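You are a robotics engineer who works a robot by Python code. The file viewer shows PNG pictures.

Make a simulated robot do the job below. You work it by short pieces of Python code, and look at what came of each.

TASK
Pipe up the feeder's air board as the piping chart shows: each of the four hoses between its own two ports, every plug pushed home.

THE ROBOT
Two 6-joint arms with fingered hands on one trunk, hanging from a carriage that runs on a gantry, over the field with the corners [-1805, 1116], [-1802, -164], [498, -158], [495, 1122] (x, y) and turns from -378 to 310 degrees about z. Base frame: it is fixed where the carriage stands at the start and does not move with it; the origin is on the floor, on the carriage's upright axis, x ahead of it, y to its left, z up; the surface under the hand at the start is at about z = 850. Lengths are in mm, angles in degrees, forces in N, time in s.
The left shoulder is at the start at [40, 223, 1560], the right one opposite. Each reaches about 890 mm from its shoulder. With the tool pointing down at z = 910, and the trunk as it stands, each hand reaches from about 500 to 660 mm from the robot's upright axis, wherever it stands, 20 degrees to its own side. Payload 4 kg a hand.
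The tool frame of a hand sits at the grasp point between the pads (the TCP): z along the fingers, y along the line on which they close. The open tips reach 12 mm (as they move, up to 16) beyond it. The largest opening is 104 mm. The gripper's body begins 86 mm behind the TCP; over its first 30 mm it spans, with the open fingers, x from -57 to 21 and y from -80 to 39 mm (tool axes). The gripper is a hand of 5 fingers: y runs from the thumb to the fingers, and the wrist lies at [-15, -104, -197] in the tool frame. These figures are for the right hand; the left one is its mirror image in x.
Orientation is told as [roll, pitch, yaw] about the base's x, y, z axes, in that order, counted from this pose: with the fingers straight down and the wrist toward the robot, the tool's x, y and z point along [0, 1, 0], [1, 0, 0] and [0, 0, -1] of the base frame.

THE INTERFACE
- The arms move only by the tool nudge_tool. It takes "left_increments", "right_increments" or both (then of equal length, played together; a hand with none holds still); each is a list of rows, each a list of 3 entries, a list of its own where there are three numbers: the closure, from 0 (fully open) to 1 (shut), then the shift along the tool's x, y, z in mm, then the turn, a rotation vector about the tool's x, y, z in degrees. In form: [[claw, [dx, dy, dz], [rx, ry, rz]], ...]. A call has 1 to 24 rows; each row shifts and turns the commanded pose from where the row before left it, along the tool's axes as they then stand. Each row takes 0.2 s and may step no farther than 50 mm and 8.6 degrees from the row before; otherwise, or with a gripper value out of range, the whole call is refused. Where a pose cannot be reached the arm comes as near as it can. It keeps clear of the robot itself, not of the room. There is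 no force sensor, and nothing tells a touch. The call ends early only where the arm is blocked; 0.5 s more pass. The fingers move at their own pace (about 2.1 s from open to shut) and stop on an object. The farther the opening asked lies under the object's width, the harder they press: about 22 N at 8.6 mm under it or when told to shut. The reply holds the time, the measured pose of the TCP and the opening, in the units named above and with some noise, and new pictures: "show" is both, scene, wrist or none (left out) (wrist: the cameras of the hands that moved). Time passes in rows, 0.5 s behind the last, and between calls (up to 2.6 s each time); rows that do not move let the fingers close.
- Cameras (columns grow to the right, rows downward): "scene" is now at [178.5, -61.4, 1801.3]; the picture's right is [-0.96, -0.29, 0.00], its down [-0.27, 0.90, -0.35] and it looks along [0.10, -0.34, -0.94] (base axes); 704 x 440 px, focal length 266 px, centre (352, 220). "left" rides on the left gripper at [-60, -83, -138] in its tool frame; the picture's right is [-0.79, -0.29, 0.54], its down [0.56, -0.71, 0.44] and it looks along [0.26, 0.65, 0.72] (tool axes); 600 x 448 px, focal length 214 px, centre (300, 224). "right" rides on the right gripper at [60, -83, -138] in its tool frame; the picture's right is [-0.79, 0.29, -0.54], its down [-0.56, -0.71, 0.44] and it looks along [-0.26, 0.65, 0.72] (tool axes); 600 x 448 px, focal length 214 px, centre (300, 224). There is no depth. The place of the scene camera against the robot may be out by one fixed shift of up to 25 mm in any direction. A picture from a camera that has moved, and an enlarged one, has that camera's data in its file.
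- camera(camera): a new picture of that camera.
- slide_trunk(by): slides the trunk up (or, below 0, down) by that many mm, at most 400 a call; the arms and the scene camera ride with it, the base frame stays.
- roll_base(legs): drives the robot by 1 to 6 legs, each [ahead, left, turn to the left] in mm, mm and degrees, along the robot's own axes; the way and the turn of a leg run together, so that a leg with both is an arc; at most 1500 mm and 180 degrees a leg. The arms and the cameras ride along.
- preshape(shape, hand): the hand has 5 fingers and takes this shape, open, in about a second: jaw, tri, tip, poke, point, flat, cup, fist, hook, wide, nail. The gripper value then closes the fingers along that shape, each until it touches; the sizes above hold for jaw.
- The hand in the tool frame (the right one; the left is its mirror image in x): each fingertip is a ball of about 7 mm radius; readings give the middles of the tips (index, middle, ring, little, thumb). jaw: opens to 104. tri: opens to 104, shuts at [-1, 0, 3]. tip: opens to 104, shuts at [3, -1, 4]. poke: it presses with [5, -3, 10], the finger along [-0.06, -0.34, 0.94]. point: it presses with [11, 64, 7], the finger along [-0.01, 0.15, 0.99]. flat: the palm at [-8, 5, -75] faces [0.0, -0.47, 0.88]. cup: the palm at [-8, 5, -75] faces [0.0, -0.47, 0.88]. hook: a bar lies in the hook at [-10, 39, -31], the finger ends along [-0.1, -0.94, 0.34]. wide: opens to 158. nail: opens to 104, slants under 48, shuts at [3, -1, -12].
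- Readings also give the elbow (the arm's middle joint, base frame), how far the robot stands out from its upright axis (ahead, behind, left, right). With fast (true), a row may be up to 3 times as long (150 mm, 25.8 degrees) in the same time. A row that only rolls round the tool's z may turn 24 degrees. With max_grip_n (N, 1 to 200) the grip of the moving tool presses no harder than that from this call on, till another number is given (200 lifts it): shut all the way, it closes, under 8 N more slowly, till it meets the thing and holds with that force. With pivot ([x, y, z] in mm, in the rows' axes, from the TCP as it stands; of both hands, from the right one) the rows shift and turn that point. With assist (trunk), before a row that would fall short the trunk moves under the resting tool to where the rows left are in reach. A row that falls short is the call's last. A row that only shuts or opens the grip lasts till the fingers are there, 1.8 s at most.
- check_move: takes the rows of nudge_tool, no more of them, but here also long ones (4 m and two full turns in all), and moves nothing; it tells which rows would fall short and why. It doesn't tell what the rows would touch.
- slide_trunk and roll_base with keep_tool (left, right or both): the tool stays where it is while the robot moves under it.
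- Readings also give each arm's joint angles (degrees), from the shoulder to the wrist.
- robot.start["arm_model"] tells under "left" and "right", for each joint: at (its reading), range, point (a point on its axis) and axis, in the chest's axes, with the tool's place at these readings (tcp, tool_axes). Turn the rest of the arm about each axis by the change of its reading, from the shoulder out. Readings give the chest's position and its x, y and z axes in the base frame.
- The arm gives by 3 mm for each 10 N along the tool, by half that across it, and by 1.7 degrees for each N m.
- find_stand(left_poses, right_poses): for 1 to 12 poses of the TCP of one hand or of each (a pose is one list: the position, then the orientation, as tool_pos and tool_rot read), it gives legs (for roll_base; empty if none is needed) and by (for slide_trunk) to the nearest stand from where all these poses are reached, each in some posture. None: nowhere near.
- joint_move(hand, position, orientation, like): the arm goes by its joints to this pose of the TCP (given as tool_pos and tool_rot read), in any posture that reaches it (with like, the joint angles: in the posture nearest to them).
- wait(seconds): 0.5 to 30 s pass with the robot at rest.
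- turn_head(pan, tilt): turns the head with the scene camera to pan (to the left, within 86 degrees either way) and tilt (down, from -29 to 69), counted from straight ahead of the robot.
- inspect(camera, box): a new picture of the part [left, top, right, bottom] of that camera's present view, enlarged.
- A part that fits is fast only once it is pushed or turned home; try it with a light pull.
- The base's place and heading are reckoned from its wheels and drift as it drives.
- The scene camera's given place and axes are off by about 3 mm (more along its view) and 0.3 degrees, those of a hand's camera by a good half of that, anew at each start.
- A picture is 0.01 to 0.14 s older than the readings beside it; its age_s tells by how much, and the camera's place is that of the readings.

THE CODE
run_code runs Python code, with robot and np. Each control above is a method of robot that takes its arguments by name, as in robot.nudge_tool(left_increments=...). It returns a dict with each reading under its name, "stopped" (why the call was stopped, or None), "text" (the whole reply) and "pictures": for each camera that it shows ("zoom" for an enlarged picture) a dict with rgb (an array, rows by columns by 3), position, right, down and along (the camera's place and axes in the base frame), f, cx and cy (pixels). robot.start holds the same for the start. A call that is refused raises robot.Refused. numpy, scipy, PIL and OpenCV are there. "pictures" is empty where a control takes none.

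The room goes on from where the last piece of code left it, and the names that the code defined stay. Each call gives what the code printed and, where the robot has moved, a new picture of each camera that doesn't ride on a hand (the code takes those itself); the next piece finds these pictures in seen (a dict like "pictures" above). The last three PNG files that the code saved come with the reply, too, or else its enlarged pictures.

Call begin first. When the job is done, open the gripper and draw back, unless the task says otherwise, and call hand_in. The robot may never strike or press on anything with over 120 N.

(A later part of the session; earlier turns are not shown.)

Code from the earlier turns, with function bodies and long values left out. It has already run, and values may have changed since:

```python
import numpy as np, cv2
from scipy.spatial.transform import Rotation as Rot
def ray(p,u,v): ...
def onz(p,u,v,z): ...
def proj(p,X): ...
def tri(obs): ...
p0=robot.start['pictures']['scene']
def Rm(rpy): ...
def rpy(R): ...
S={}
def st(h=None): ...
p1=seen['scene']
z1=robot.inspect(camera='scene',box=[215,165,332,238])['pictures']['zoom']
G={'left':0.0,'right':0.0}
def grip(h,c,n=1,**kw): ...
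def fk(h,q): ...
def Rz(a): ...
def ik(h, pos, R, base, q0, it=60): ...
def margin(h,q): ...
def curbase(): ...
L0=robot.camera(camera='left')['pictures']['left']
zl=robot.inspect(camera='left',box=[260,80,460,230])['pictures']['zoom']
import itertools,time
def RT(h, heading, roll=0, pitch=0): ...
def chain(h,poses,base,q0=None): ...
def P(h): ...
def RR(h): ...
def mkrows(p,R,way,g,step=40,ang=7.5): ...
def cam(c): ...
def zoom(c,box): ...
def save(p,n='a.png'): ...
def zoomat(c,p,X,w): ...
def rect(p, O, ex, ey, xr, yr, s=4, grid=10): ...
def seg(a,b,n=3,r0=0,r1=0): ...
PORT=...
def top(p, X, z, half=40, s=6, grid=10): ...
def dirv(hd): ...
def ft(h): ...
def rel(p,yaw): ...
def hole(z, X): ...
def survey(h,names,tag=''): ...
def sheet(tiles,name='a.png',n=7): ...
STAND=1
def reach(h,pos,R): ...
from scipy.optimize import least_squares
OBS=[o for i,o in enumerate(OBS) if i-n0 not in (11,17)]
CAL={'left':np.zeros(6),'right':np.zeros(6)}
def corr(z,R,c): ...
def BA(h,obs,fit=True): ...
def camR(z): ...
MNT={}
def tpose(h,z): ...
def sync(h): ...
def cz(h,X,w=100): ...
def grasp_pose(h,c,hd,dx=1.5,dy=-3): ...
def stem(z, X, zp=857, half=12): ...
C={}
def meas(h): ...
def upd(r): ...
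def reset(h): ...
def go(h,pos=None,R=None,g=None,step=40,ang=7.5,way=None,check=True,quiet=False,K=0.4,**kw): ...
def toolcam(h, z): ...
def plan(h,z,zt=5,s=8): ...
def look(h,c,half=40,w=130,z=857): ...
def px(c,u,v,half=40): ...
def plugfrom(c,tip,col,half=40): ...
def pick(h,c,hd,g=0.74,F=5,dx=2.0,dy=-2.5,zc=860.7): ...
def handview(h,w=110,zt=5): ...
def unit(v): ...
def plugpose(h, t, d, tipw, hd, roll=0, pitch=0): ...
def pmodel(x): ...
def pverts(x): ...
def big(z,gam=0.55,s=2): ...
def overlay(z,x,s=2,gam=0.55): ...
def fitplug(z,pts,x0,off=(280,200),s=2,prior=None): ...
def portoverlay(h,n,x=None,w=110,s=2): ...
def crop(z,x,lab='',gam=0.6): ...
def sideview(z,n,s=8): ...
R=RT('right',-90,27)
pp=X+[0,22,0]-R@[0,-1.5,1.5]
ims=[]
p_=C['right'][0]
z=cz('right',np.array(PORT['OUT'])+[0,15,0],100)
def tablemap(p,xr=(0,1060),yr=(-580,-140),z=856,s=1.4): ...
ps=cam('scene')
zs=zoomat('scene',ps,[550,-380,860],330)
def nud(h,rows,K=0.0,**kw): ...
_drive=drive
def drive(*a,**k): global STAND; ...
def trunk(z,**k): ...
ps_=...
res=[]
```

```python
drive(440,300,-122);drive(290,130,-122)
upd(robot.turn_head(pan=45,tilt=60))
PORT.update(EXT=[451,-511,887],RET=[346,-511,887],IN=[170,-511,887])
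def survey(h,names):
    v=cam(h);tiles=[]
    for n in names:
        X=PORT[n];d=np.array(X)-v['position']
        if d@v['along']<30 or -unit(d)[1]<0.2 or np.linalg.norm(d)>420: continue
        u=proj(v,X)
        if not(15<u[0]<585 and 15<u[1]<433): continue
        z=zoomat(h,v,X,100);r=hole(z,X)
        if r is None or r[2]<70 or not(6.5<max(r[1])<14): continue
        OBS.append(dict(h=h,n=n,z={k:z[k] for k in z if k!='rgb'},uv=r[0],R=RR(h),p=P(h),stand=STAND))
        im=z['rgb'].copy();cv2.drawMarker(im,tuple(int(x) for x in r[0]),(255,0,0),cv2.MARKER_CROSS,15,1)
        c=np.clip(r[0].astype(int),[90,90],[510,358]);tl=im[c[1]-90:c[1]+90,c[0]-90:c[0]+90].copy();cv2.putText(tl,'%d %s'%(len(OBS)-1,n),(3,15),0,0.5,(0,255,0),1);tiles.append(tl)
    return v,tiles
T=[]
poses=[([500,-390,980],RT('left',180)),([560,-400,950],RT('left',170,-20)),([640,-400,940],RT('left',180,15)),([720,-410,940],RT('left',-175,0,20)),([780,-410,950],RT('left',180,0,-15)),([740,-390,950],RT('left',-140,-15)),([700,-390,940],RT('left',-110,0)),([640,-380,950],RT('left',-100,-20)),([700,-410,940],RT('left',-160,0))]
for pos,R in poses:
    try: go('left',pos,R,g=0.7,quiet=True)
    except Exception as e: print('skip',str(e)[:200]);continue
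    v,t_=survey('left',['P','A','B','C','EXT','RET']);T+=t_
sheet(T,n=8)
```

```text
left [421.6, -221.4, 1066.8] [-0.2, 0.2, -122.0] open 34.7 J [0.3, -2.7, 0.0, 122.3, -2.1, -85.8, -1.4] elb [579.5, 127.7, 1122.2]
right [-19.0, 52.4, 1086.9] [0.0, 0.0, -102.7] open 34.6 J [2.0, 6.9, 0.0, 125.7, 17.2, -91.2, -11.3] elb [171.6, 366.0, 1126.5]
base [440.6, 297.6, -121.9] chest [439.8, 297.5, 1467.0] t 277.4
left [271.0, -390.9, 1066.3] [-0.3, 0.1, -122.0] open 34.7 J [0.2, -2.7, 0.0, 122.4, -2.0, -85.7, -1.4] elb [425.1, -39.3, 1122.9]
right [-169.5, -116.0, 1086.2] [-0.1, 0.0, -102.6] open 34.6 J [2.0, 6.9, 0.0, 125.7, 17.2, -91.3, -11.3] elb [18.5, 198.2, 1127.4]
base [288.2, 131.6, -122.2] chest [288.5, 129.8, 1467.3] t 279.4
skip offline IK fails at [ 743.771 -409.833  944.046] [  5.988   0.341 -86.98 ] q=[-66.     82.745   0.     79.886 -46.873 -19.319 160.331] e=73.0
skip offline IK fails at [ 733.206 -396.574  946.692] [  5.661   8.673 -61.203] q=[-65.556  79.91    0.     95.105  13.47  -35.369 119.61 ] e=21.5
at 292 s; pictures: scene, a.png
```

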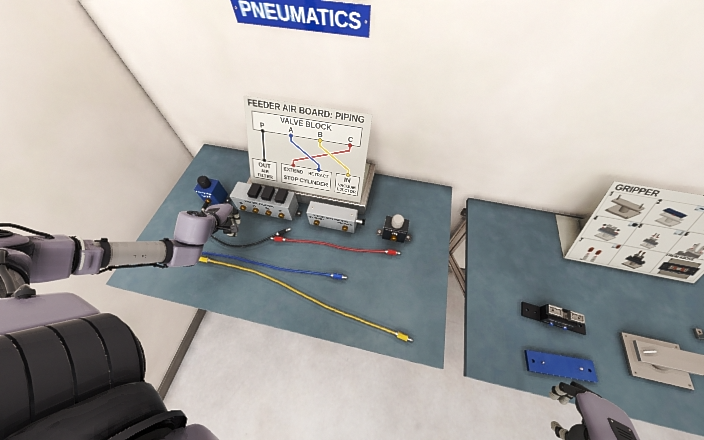

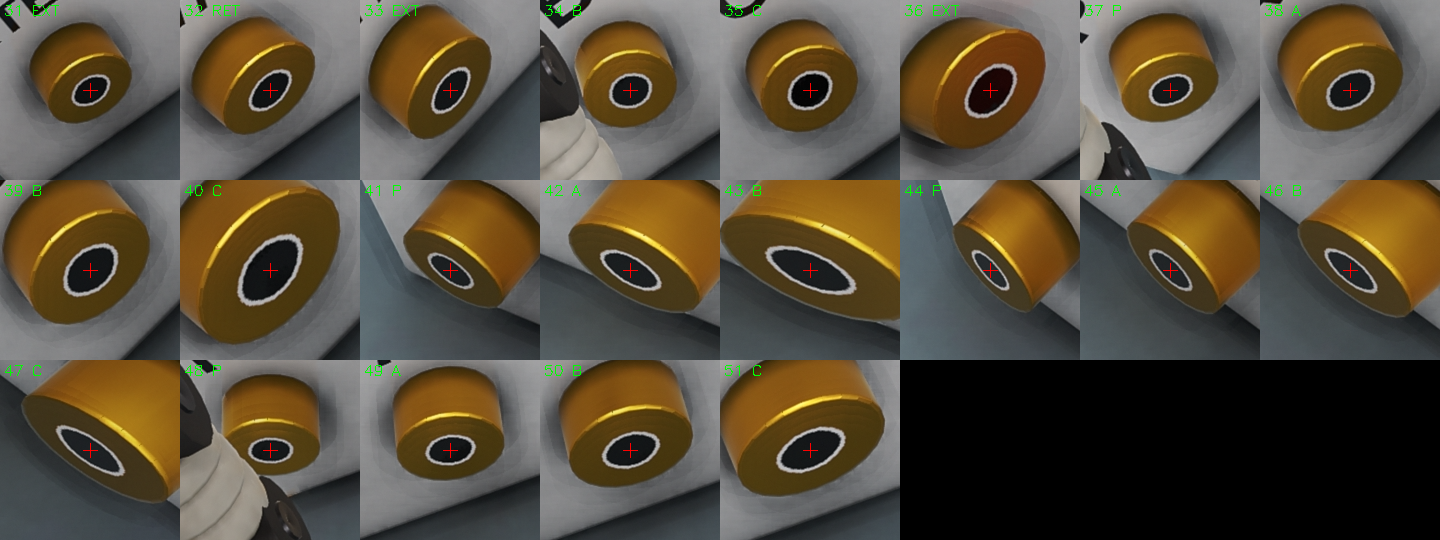

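```python
ol=[o for o in OBS if o['h']=='left' and o['n']!='RET']
cL,out=BA('left',ol)
print(np.mean([x_['R'].T@(x_['z']['position']-x_['p']) for x_ in ol],0),np.degrees((Rot.from_matrix([x_['R'].T@camR(x_['z']) for x_ in ol]).mean()*Rot.from_matrix(MNT['left'][1]).inv()).as_rotvec()))
go('left',[600,-410,960],RT('left',180))
def look2(h,c,half=100,z=856,s=4):
    v=cam(h);v=zoomat(h,v,[c[0],c[1],z],300);v=corr(v,tpose(h,v)[1],CAL[h])
    im=rect(v,[c[0],c[1],z],[-1,0,0],[0,1,0],(-half*1.3,half*1.3),(-half,half),s=s,grid=20).copy()
    for k in range(-int(half*1.3)//20*20+20,int(half*1.3),20): cv2.putText(im,str(int(round(c[0]-k))),(int((k+half*1.3)*s)+2,12),0,0.4,(255,255,0),1)
    for k in range(-half,half,20): cv2.putText(im,str(int(round(c[1]+k))),(2,int((k+half)*s)-2),0,0.4,(255,255,0),1)
    return im
save(look2('left',[540,-440]))
```

```text
cal [ 0.686  2.333  2.012  0.002 -0.04  -0.059] [0.979 0.93  1.063 0.189 0.171 0.176] rms 0.1873972879909483
(3, 'A') [ 690.697 -507.023  889.822] [0.781 1.726 2.76 ] 4
(3, 'B') [ 640.874 -507.514  889.389] [0.614 1.491 2.189] 5
(3, 'C') [ 590.952 -507.657  889.534] [0.931 1.505 2.116] 4
(3, 'EXT') [ 458.959 -508.009  890.938] [1.049 1.547 1.813] 3
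(3, 'P') [ 740.55  -506.651  890.021] [1.33  1.74  2.789] 4
[ -60.011  -83.223 -139.418] [-0.001  0.063 -0.133]
left at [ 599.5 -409.2  958.6] [  0.2   0.2 -89.9] err [-0.5  0.8 -1.4] [ 0.2 -0.2  0.1] open 32.6 J [-47.8, 59.6, 0.0, 104.8, -2.2, -35.8, 86.6]
at 293 s; pictures: scene, a.png
```

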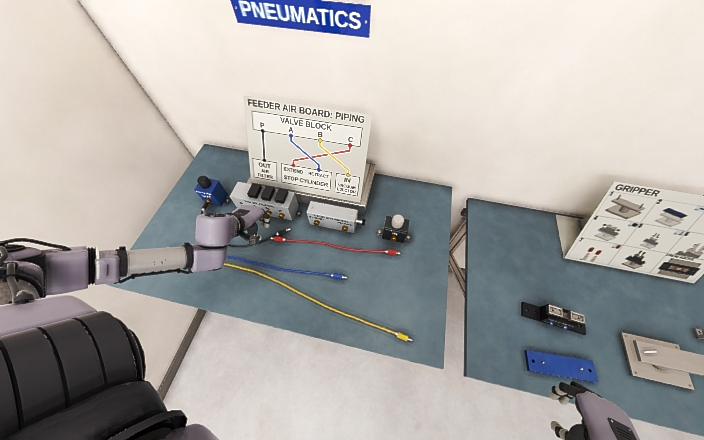

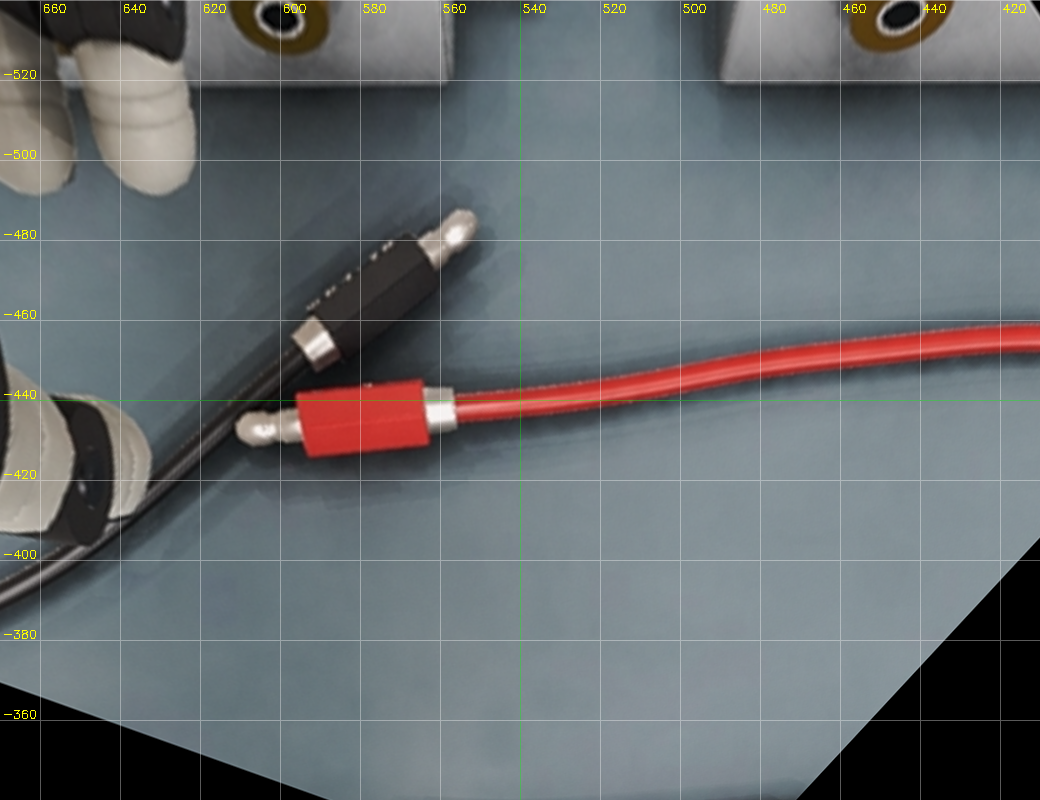

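```python
def BA(h,obs,fit=True,zsd=0.7):
    keys=sorted({(o['stand'],o['n']) for o in obs})
    def res(x):
        c=x[:6] if fit else CAL[h];out=[]
        for o in obs:
            X=x[6+3*keys.index((o['stand'],o['n'])):][:3];z=corr(o['z'],o['R'],c)
            a,d=ray(z,*o['uv']);w=X-a;out+=list((w-d*(w@d))/0.7)
        return np.r_[out,x[:3]/2.0,x[3:6]/0.2,(x[8::3]-887.1)/zsd]
    x0=np.r_[np.zeros(6),np.concatenate([PORT[k[1]] for k in keys])]
    s=least_squares(res,x0,loss='soft_l1');cov=np.linalg.inv(s.jac.T@s.jac);sd=np.sqrt(np.diag(cov))
    print('cal',s.x[:6],sd[:6],'rms',np.sqrt(np.mean(res(s.x)[:3*len(obs)]**2))*0.7)
    out={k:s.x[6+3*i:9+3*i] for i,k in enumerate(keys)}
    for i,k in enumerate(keys): print(k,out[k],sd[6+3*i:9+3*i],sum((o['stand'],o['n'])==k for o in obs))
    return s.x[:6],out
cL,out=BA('left',ol)
CAL['left']=cL
MNT['left']=(np.array([-60.1,-83.2,-138.8]),MNT['left'][1])
for k,X in out.items(): PORT[k[1]]=list(X)
reset('left')
R=RT('left',-174)
go('left',[520,-443,890],R,g=0.8,step=25);go('left',[520,-443,863],R,step=8,K=0)
go('left',[500,-375,863],R,step=10,K=0)
go('left',[500,-385,865],R,step=10,K=0)
go('left',[520,-390,900],R,step=15);go('left',[620,-410,970],RT('left',180))
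save(look2('left',[540,-420]))
```

```text
cal [ 0.008  2.016  2.611  0.054 -0.031 -0.01 ] [0.823 0.865 1.096 0.196 0.164 0.165] rms 0.28662987936313816
(3, 'A') [ 690.798 -508.445  887.11 ] [0.569 0.764 0.653] 4
(3, 'B') [ 640.407 -508.688  887.15 ] [0.487 0.754 0.627] 5
(3, 'C') [ 590.081 -508.861  887.196] [0.591 0.817 0.634] 4
(3, 'EXT') [ 457.426 -509.505  887.657] [0.89  1.121 0.9  ] 3
(3, 'P') [ 741.275 -508.194  887.143] [0.743 0.795 0.655] 4
left at [ 519.8 -443.   890.3] [ -0.1  -0.2 -84.2] err [-0.2 -0.   0.3] [-0.3  0.1 -0.2] open 21.9 J [-18.7, 28.2, 0.0, 92.3, -3.3, -47.1, 55.2]
left at [ 518.9 -443.2  864.1] [ -0.2  -0.4 -84.2] err [-1.1 -0.2  1.1] [-0.4  0.1 -0.2] open 22.0 J [-16.8, 25.6, 0.0, 86.3, -5.5, -42.7, 54.5]
left at [ 499.6 -375.8  864.5] [ -0.2   0.  -84.1] err [-0.4 -0.8  1.5] [-0.   0.2 -0.1] open 21.9 J [-25.3, 20.5, 0.0, 95.5, -13.3, -44.9, 58.5]
left at [ 500.5 -385.5  866.1] [ -0.2   0.  -84. ] err [ 0.5 -0.5  1.1] [ 0.   0.2 -0. ] open 21.9 J [-23.8, 21.1, 0.0, 94.6, -12.0, -45.2, 57.7]
left at [ 521.5 -391.5  902.3] [ -0.2   0.  -84.1] err [ 1.5 -1.5  2.3] [-0.   0.2 -0.1] open 21.9 J [-27.9, 28.2, 0.0, 101.6, -7.2, -48.8, 60.6]
Traceback (most recent call last):
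  File "code67", line 25, in <module>
    go('left',[520,-390,900],R,step=15);go('left',[620,-410,970],RT('left',180))
                                        ~~^^^^^^^^^^^^^^^^^^^^^^^^^^^^^^^^^^^^^^
  File "code38", line 36, in go
    if e>2: raise Exception('offline IK fails at %s %s q=%s e=%.1f'%(p,rpy(Rc),q,e))
            ^^^^^^^^^^^^^^^^^^^^^^^^^^^^^^^^^^^^^^^^^^^^^^^^^^^^^^^^^^^^^^^^^^^^^^^^
Exception: offline IK fails at [ 620. -410.  970.] [  0.   0. -90.] q=[-64.599  78.953   0.    100.576 -20.978 -29.803 126.793] e=2.7
at 300 s; pictures: scene
```

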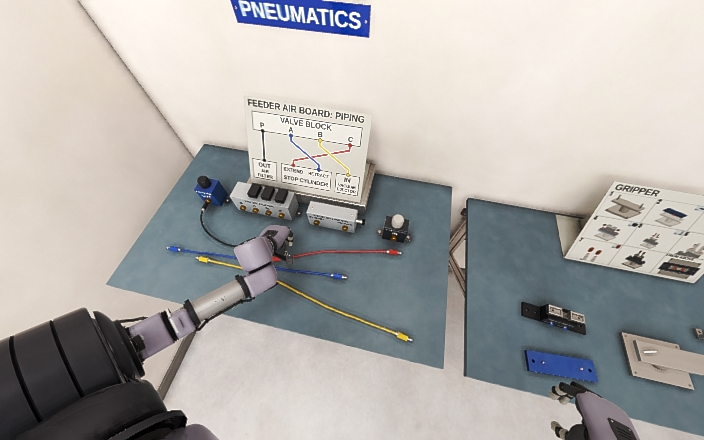

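```python
go('left',[600,-440,950],RT('left',-170))
save(look2('left',[540,-420]))
```

```text
left at [ 598.1 -440.8  949.9] [ -0.5   0.2 -80. ] err [-1.9 -0.8 -0.1] [0.1 0.6 0. ] open 21.9 J [-35.3, 50.9, 0.0, 101.4, 4.6, -45.3, 77.3]
at 301 s; pictures: scene, a.png
```

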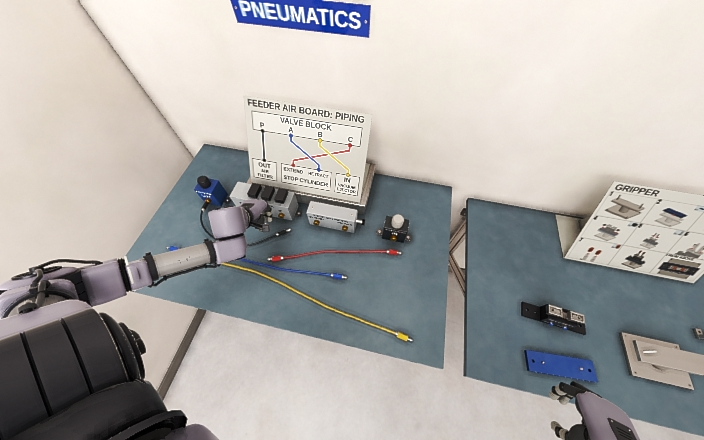

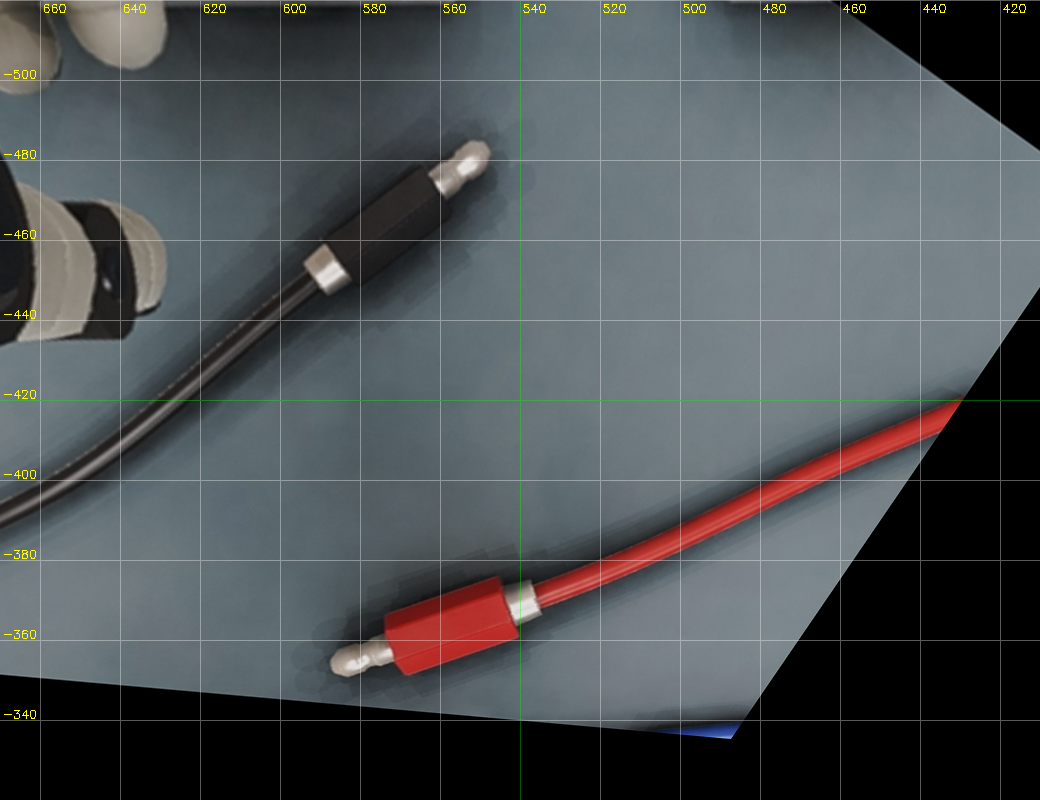

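```python
R=RT('left',-142)
go('left',[602,-441,890],R,g=0.8,step=25,quiet=True);go('left',[602,-441,862.5],R,step=8,K=0)
go('left',[590,-408,862.5],RT('left',-152),step=8,K=0)
go('left',[593,-415,864],step=10,K=0,quiet=True)
go('left',[593,-415,900],step=15,quiet=True);go('left',[600,-430,920],RT('left',-165))
save(look2('left',[540,-420]))
```

```text
left at [ 602.9 -441.2  864.1] [  0.2  -0.1 -51.9] err [ 0.9 -0.2  1.6] [ 0.  -0.2  0.1] open 21.9 J [-16.4, 29.2, 0.0, 81.6, -10.4, -56.8, 85.8]
left at [ 590.8 -407.6  863.7] [  0.1  -0.2 -61.8] err [0.8 0.4 1.2] [-0.1 -0.2  0.2] open 21.9 J [-23.9, 29.1, 0.0, 88.0, -12.0, -51.3, 82.1]
left at [ 599.5 -429.1  922.2] [  0.2  -0.2 -75.1] err [-0.5  0.9  2.2] [-0.2 -0.2 -0.1] open 21.9 J [-31.4, 42.6, 0.0, 97.8, -0.8, -47.7, 76.2]
at 308 s; pictures: scene, a.png
```

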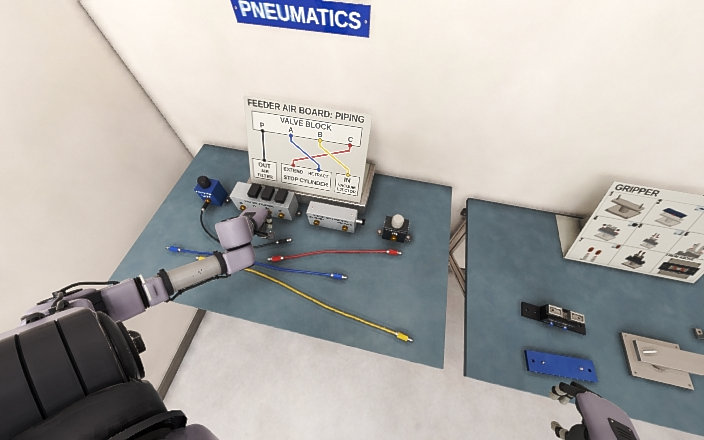

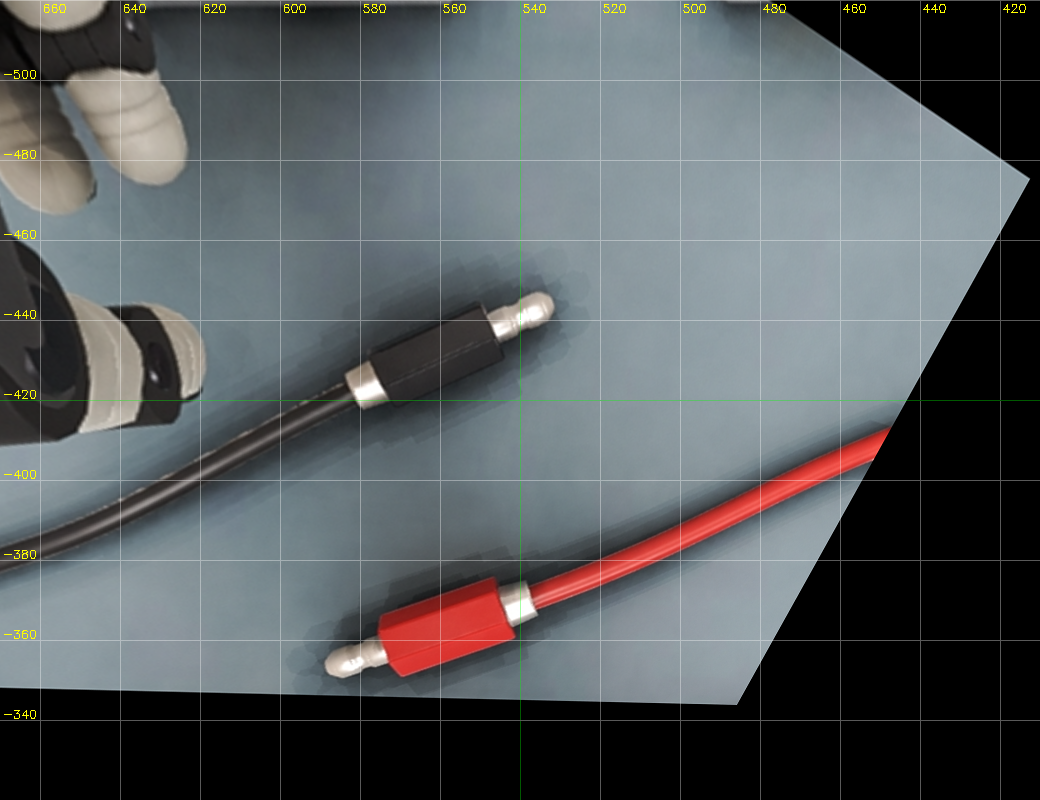

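```python
def npick_pose(h,c,hd,skew=11,dx=6):
    sg=1 if h=='right' else -1
    R=RT(h,hd-sg*skew);return np.array([c[0],c[1],0.])-R@[sg*dx,-1.5,0],R
def napproach(h,c,hd,g=0.74):
    if S[h+'_shape']!='nail': upd(robot.preshape(shape='nail',hand=h))
    grip(h,g,n=4,max_grip_n=20)
    p,R=npick_pose(h,c,hd)
    go(h,p+[0,0,875],R,step=25)
    return look(h,c)
c=[560.6,-431.6];hd=-156.4
save(napproach('left',c,hd));print(S['left_fingertips'])
```

```text
left at [ 567.7 -429.3  875.8] [ -0.4   0.  -55.4] err [1.3 0.2 0.8] [-0.2  0.3 -0. ] open 26.2 J [-17.6, 26.4, 0.0, 87.7, -12.6, -59.4, 82.9]
[[-8.1, 20.6, -12.8], [9.1, -4.7, -46.7], [26.0, -7.0, -54.9], [42.1, -10.0, -62.1], [0.1, -22.0, -13.1]]
at 312 s; pictures: scene, a.png
```

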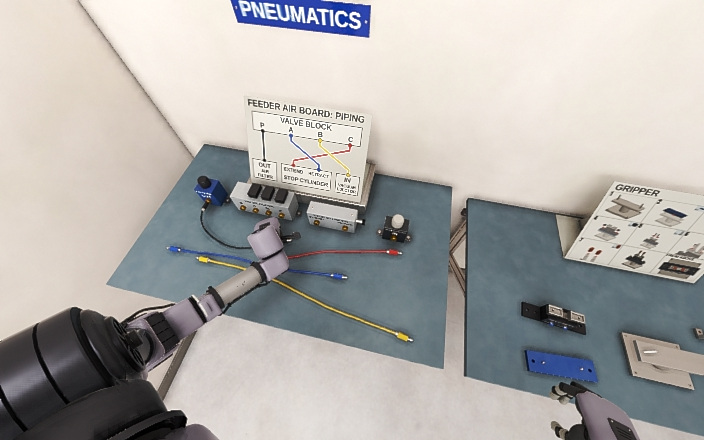

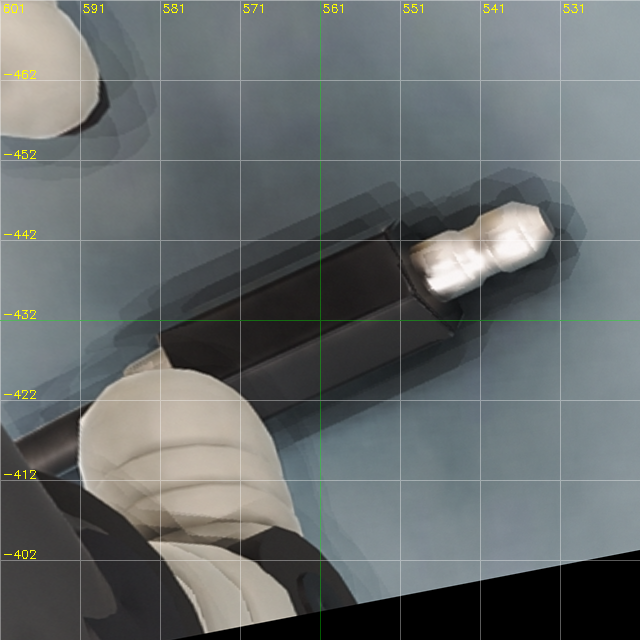

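```python
def nfinish(h,c,hd,zc=844.5):
    p,R=npick_pose(h,c,hd)
    go(h,p+[0,0,853],R,step=8,quiet=True);go(h,p+[0,0,zc],R,step=3,K=0)
    grip(h,1.0,n=1,max_grip_n=5);grip(h,1.0,n=3);print(S[h+'_opening'],ft(h))
    h0=handview(h,zt=-12)
    go(h,p+[0,0,860],R,step=8,K=0,quiet=True);print(S[h+'_opening'],ft(h))
    h1=handview(h,zt=-12)
    grip(h,1.0,n=4,max_grip_n=8);print(S[h+'_opening'],ft(h))
    grip(h,1.0,n=4,max_grip_n=12);print(S[h+'_opening'],ft(h))
    h2=handview(h,zt=-12)
    save(np.hstack([big(k,0.7,1) for k in(h0,h1,h2)]))
nfinish('left',c,hd)
```

```text
left at [ 566.4 -430.2  845.7] [ -0.   -0.1 -55.5] err [ 0.  -0.7  1.2] [-0.1 -0.  -0.1] open 26.3 J [-15.0, 23.6, 0.0, 80.2, -15.9, -54.5, 83.2]
11.0 [[-7.1, 9.9, -11.3], [10.0, -3.2, -57.5], [0.1, -16.2, -12.7]]
10.8 [[-7.1, 9.9, -11.3], [10.0, -3.2, -57.5], [0.1, -16.2, -12.7]]
8.7 [[-6.7, 9.2, -11.4], [10.2, -1.8, -57.3], [-0.4, -15.0, -13.3]]
8.4 [[-8.0, 8.0, -12.1], [10.2, -1.8, -57.3], [1.0, -13.7, -12.7]]
at 319 s; pictures: scene, a.png
```

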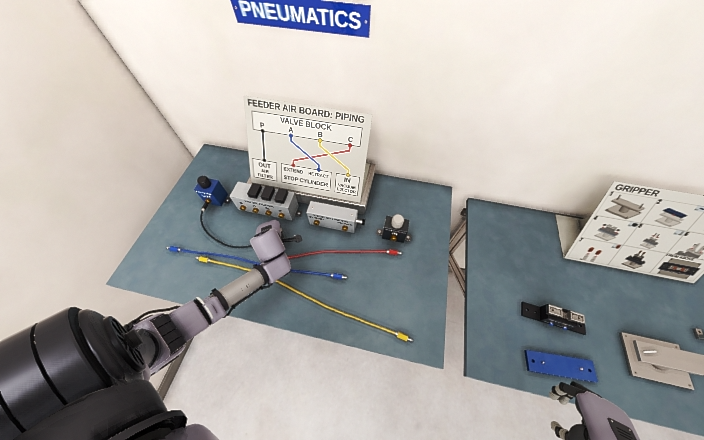

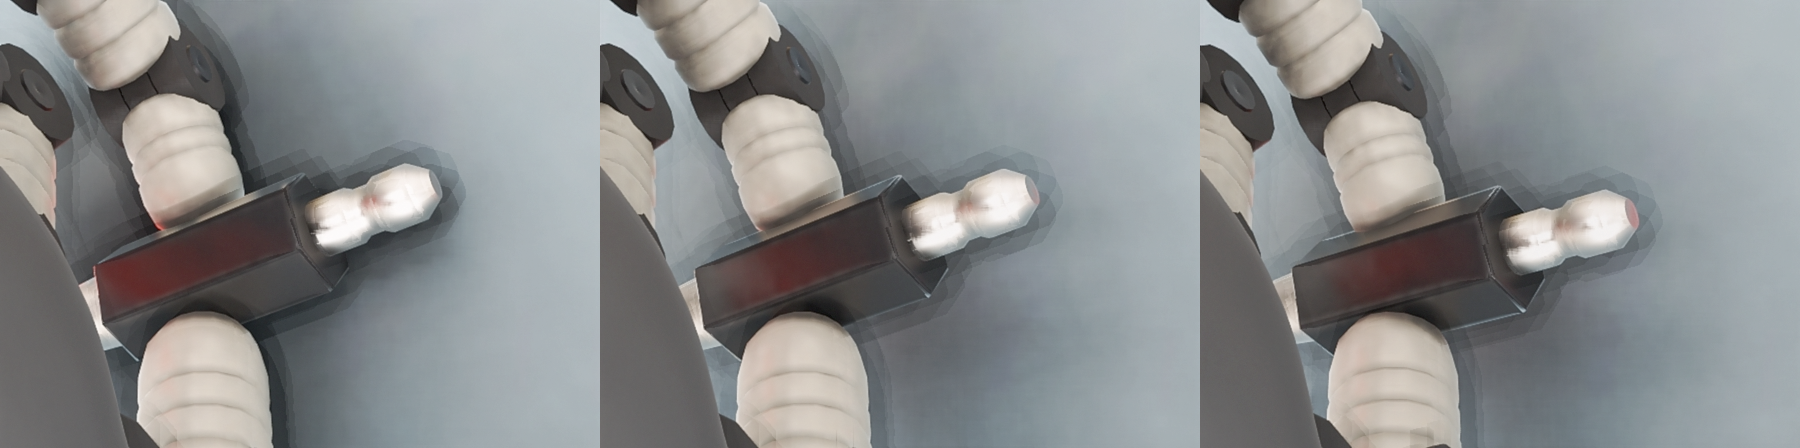

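```python
t=np.array([-35.5,-10,-13.]);d=unit([-1,-0.28,0])
way=[plugpose('left',t,d,tp,hd_,ro) for tp,hd_,ro in [([560,-450,885],-150,0),([640,-465,888],-125,-3),([700,-470,888],-105,-6),([741,-478,887],-90,-10)]]
go('left',way=way,step=15,ang=5);print(ft('left'))
v=cam('left');hh=handview('left',zt=-12)
x0=np.array([-20,-5.5,-13,197,2,45])
def showfit(hh,x0,off):
    a,b=off;return np.hstack([big(hh)[b:b+560,a:a+800],overlay(hh,x0)[b:b+560,a:a+800]])
save(showfit(hh,x0,(140,200)));save(v,'b.png')
```

```text
left at [ 738.9 -440.4  873.6] [ 2.6  9.5 15.9] err [ 0.1  0.8 -0.6] [-0.  -0.2 -0. ] open 8.4 J [-2.3, 41.8, 0.0, 59.0, 23.3, -80.9, 121.5]
[[-8.0, 8.0, -12.1], [10.2, -1.8, -57.3], [0.5, -14.7, -12.9]]
at 323 s; pictures: scene, a.png, b.png
```

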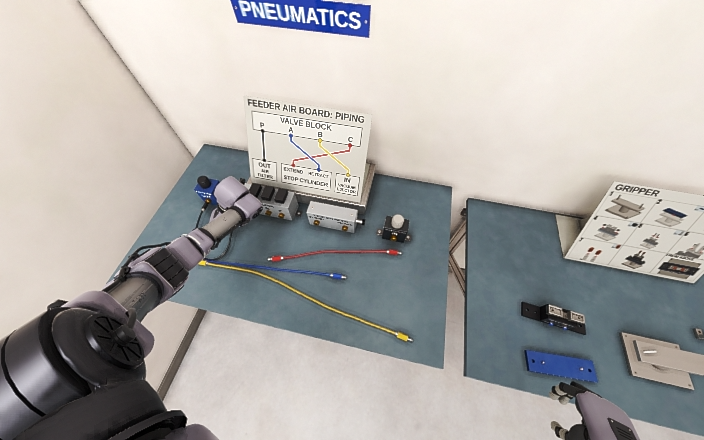

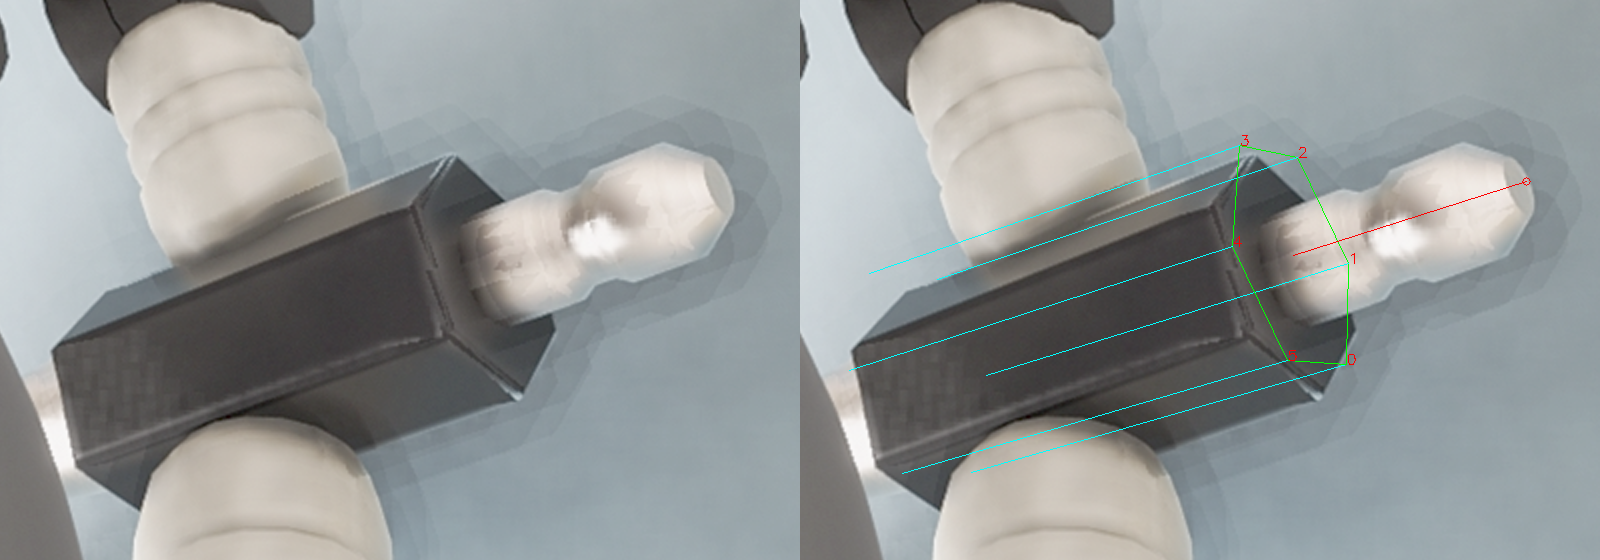

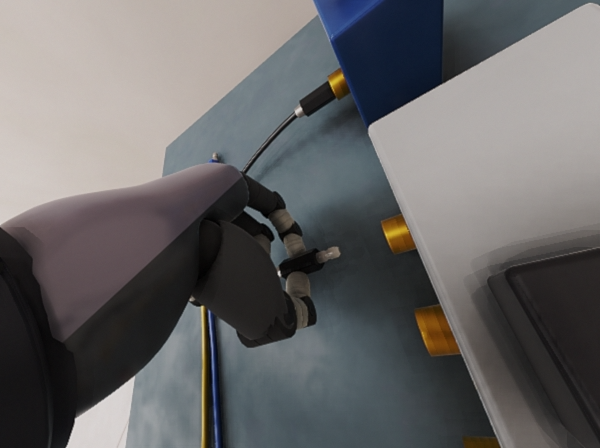

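```python
print('solenoid top',*tri([(z1,424,103),(zl,265,111)]))
pts=dict(F2=(453,155),F3=(413,207),F4=(443,336),F5=(522,401),F0=(556,328),T=(718,187),B2=(106,292),B3=(52,352),B4=(77,467))
mid=(np.array(S['left_fingertips'][0])+S['left_fingertips'][4])/2;print(mid)
x,t,d=fitplug(hh,pts,[-20,-5.5,-13,197,2,15],off=(140,200))
x,t,d=fitplug(hh,pts,x,off=(140,200),prior=(mid,0.7,2))
pp,R=plugpose('left',t,d,np.array(PORT['P'])+[0,14,0],-90,-10)
go('left',pp,R,step=8,ang=3);go('left',pp,R,step=8,ang=3)
im,z=portoverlay('left','P',x,w=130);save(im)
```

```text
solenoid top [ 684.854 -561.844  960.974] [array([-4.9, -5.9]), array([7. , 2.1])]
[ -3.75  -3.35 -12.5 ]
fit [-19.82  -7.47 -14.81 196.25   6.09  77.29] sd [0.24 0.41 0.66 0.28 0.47 0.6 ] rms 1.1 tip [-35.38 -12.   -16.54] dir [-0.955 -0.278 -0.106]
fit [-19.86  -7.54 -14.92 196.27   6.15  77.27] sd [0.22 0.37 0.61 0.28 0.45 0.6 ] rms 1.07 tip [-35.41 -12.07 -16.67] dir [-0.954 -0.278 -0.107]
left at [ 740.  -455.4  874.2] [ 9.   8.9 16.3] err [-0.5 -0.2 -0.3] [ 0.   0.2 -0.1] open 7.4 J [11.9, 39.6, 0.0, 41.2, 18.7, -81.5, 110.0]
left at [ 741.1 -455.4  873.6] [ 9.1  8.9 16.2] err [ 0.5 -0.1 -0.9] [ 0.1  0.2 -0.1] open 7.3 J [11.9, 39.6, 0.0, 41.2, 18.7, -81.4, 110.0]
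at 325 s; pictures: scene, a.png
```

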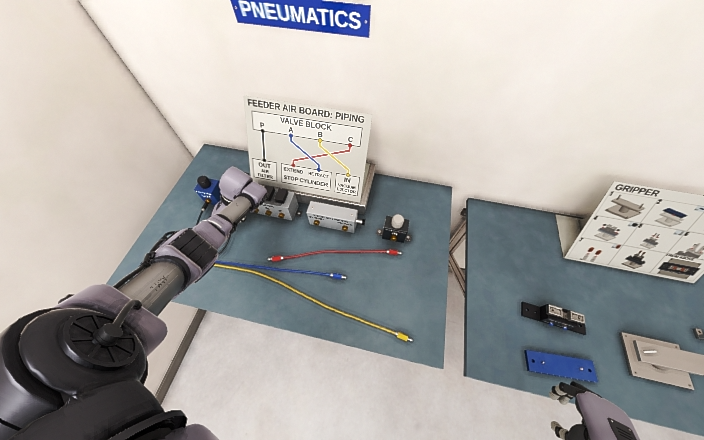

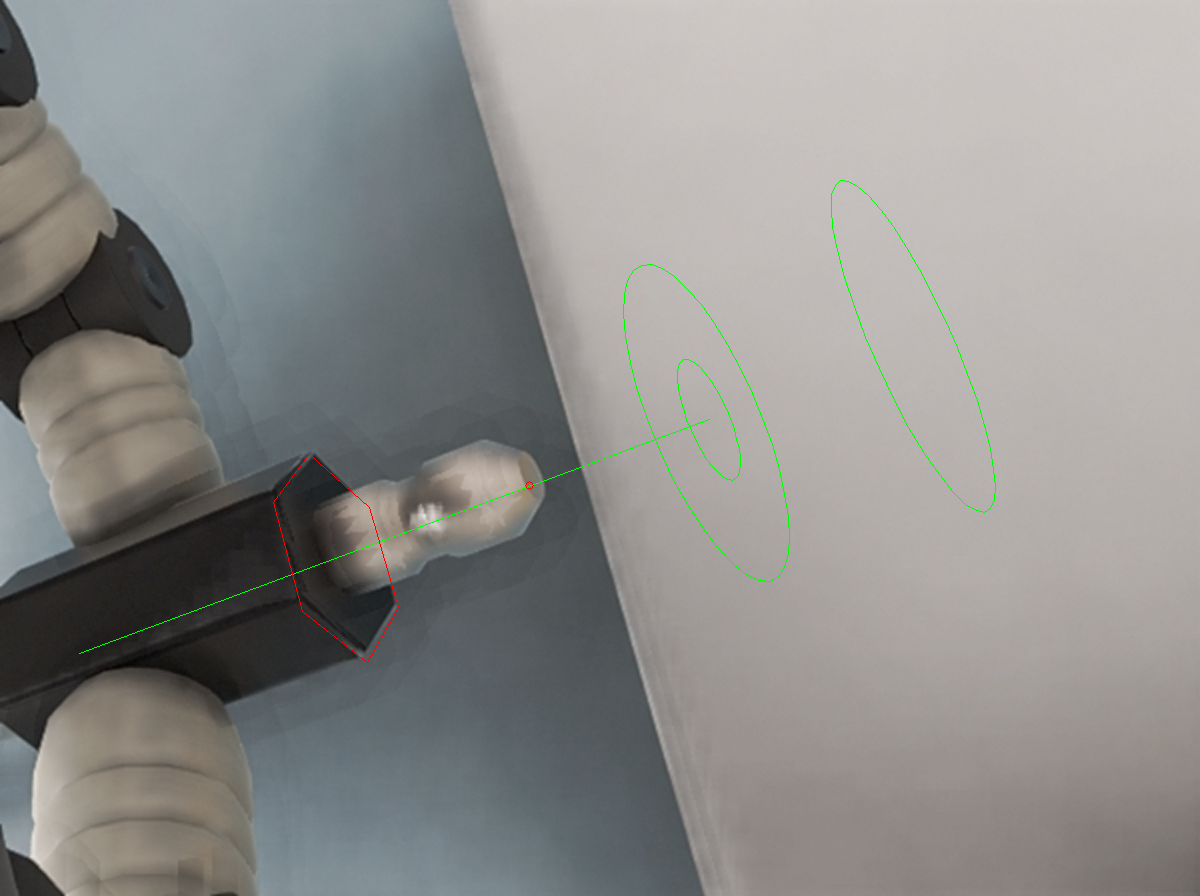

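```python
print('camera',z['position'])
go('left',pp+[0,22,0],R,step=8,ang=3)
im,z=portoverlay('left','P',x,w=130);save(im)
```

```text
camera [ 704.718 -550.246 1009.847]
left at [ 740.5 -433.2  874.8] [ 9.1  8.9 16.2] err [-0.   0.   0.3] [ 0.1  0.2 -0.1] open 7.3 J [2.9, 41.2, 0.0, 52.6, 23.2, -84.6, 114.6]
at 326 s; pictures: scene, a.png
```

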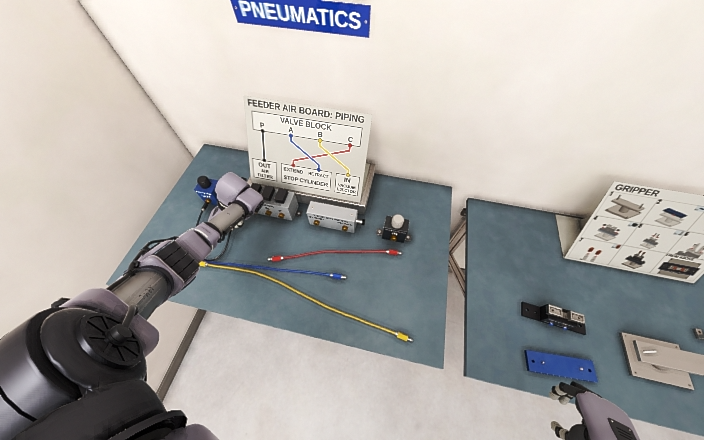

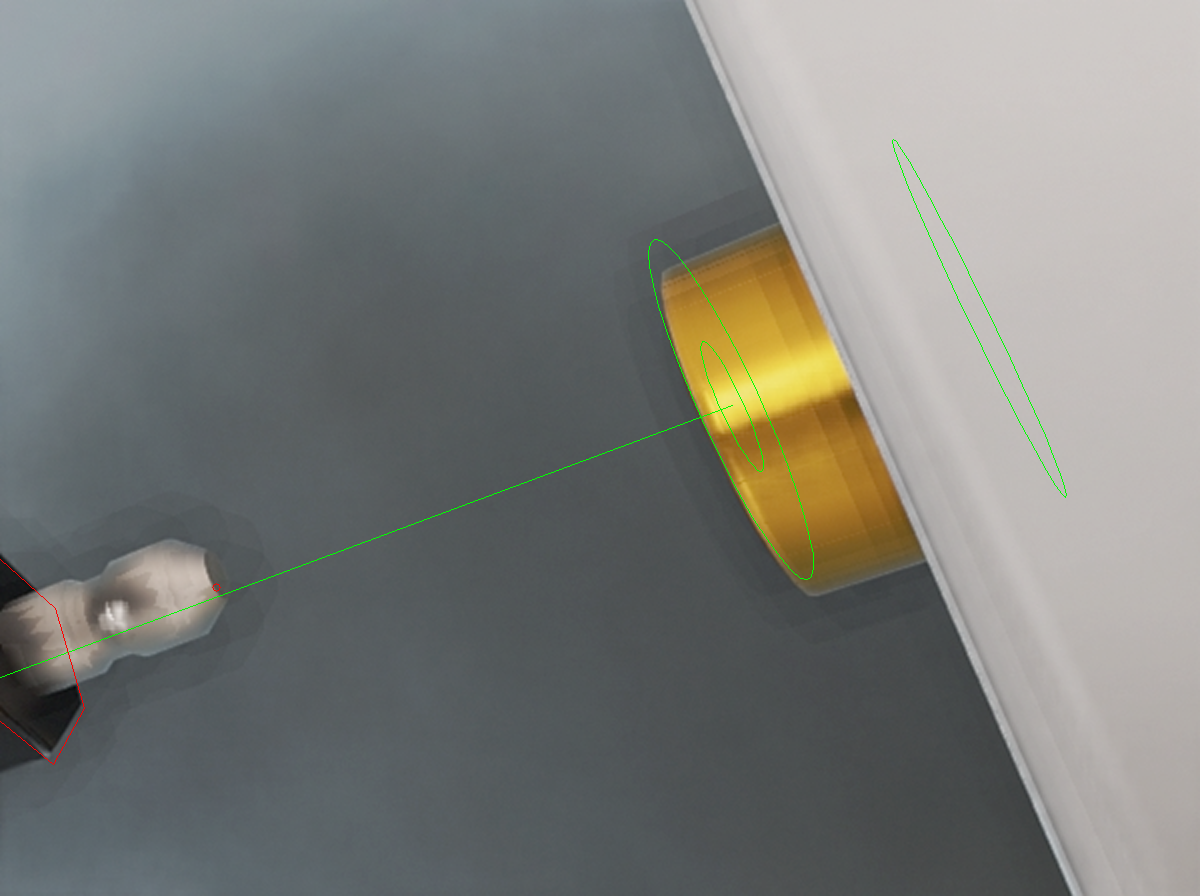

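```python
for nm,a,b in [('tl',(253.4,52),(266,101)),('tr',(376.7,78),(376,101))]: print(nm,*tri([(p0,*a),(p1,*b)]))
print('OUT dot',*tri([(p0,240+190*150/704*1.28-21,0),(p1,0,0)][:0]+[(L0,324.5,83),(p1,286.5,156)]))
print('P dot',*tri([(L0,296,37),(p1,283.5,129)]))
pp=pp+[-2.0,0,0]
go('left',pp+[0,20,0],R,step=8,ang=3,K=0)
im,z=portoverlay('left','P',x,w=130);save(im)
```

```text
tl [ 734.857 -769.205 1173.833] [array([-0.3, -0.8]), array([0.3, 0.6])]
tr [ 318.381 -808.153 1146.264] [array([-0.2, -1.2]), array([0.4, 0.9])]
OUT dot [ 681.39  -656.716 1006.472] [array([0.8, 0.2]), array([-0.3, -0.3])]
P dot [ 681.277 -715.166 1092.526] [array([0.1, 0. ]), array([-0.1, -0. ])]
left at [ 738.4 -435.1  873.9] [ 9.1  8.9 16.3] err [-0.2  0.2 -0.5] [ 0.1  0.3 -0.1] open 7.4 J [3.4, 41.0, 0.0, 52.3, 23.0, -84.7, 114.5]
at 327 s; pictures: scene, a.png
```

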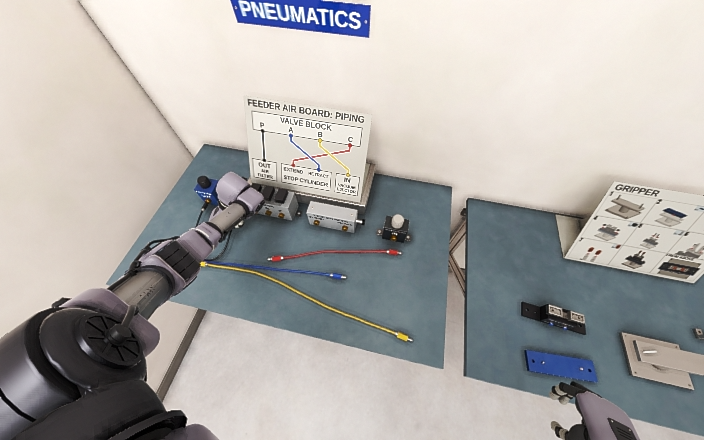

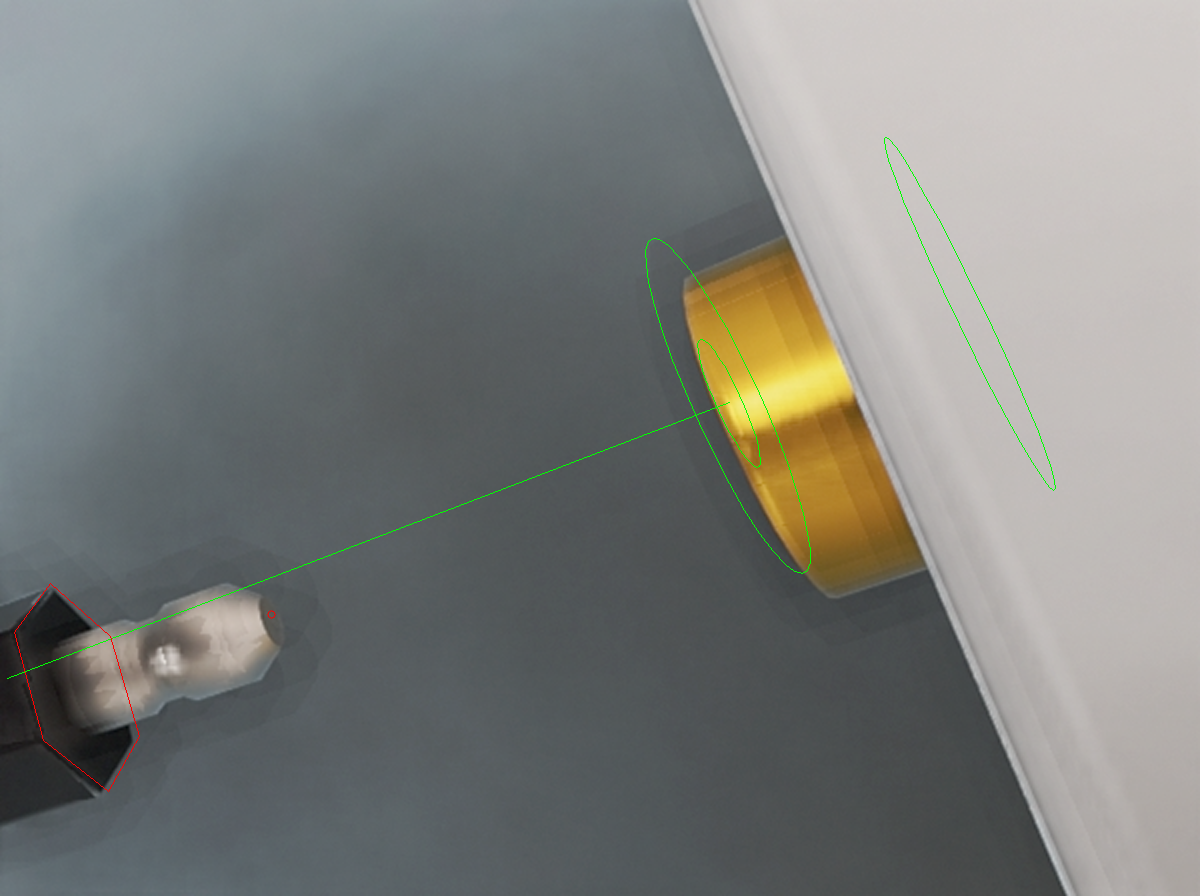

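```python
def feed(h,pp,R,x,depths,gap,maxlag=9,name='a.png'):
    ims=[]
    for dp in depths:
        go(h,pp+[0,-(gap+dp),0],R,step=2.5,K=0,quiet=True)
        e=meas(h)[0]-C[h][0];print('cmd depth',dp,'lag',e.round(1),'depth',round(dp-e[1],1),ft(h),S[h+'_opening'])
        ims.append(cv2.resize(crop(handview(h,zt=-12),x,'%g'%dp),None,fx=0.75,fy=0.75,interpolation=cv2.INTER_AREA))
        if e[1]>maxlag or (dp-e[1]<4 and e[1]>3): print('stop');break
    while len(ims)%3: ims.append(ims[0]*0)
    save(np.vstack([np.hstack(ims[i:i+3]) for i in range(0,len(ims),3)]),name)
go('left',pp+[0,-8,0],R,step=6,K=0)
feed('left',pp,R,x,[-2,1,4,7,10,13],14)
```

```text
left at [ 739.2 -462.5  874.1] [ 9.1  8.4 16.3] err [ 0.6  0.8 -0.3] [ 0.2 -0.3 -0.1] open 7.5 J [15.3, 38.8, 0.0, 36.9, 16.3, -80.3, 109.0]
cmd depth -2 lag [-1.1  0.7  0. ] depth -2.7 [[-7.4, 9.2, -12.3], [10.2, -1.8, -57.3], [-0.4, -14.2, -13.1]] 7.4
cmd depth 1 lag [ 0.3 -0.  -0.6] depth 1.0 [[-7.4, 9.2, -12.3], [10.2, -1.8, -57.3], [-0.4, -14.2, -13.1]] 7.4
cmd depth 4 lag [-0.1  1.2 -0.9] depth 2.8 [[-7.2, 7.8, -11.6], [10.2, -1.8, -57.3], [-0.4, -14.2, -13.1]] 7.4
cmd depth 7 lag [ 0.2  2.9 -0.8] depth 4.1 [[-7.2, 7.8, -11.6], [10.2, -1.8, -57.3], [-0.4, -14.2, -13.1]] 7.4
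cmd depth 10 lag [-0.8  2.5 -0.9] depth 7.5 [[-7.2, 7.8, -11.6], [10.2, -1.8, -57.3], [-0.4, -14.2, -13.1]] 7.4
cmd depth 13 lag [-0.5  3.2  0.5] depth 9.8 [[-7.2, 7.8, -11.6], [10.2, -1.8, -57.3], [-0.4, -14.2, -13.1]] 7.4
at 333 s; pictures: scene, a.png
```

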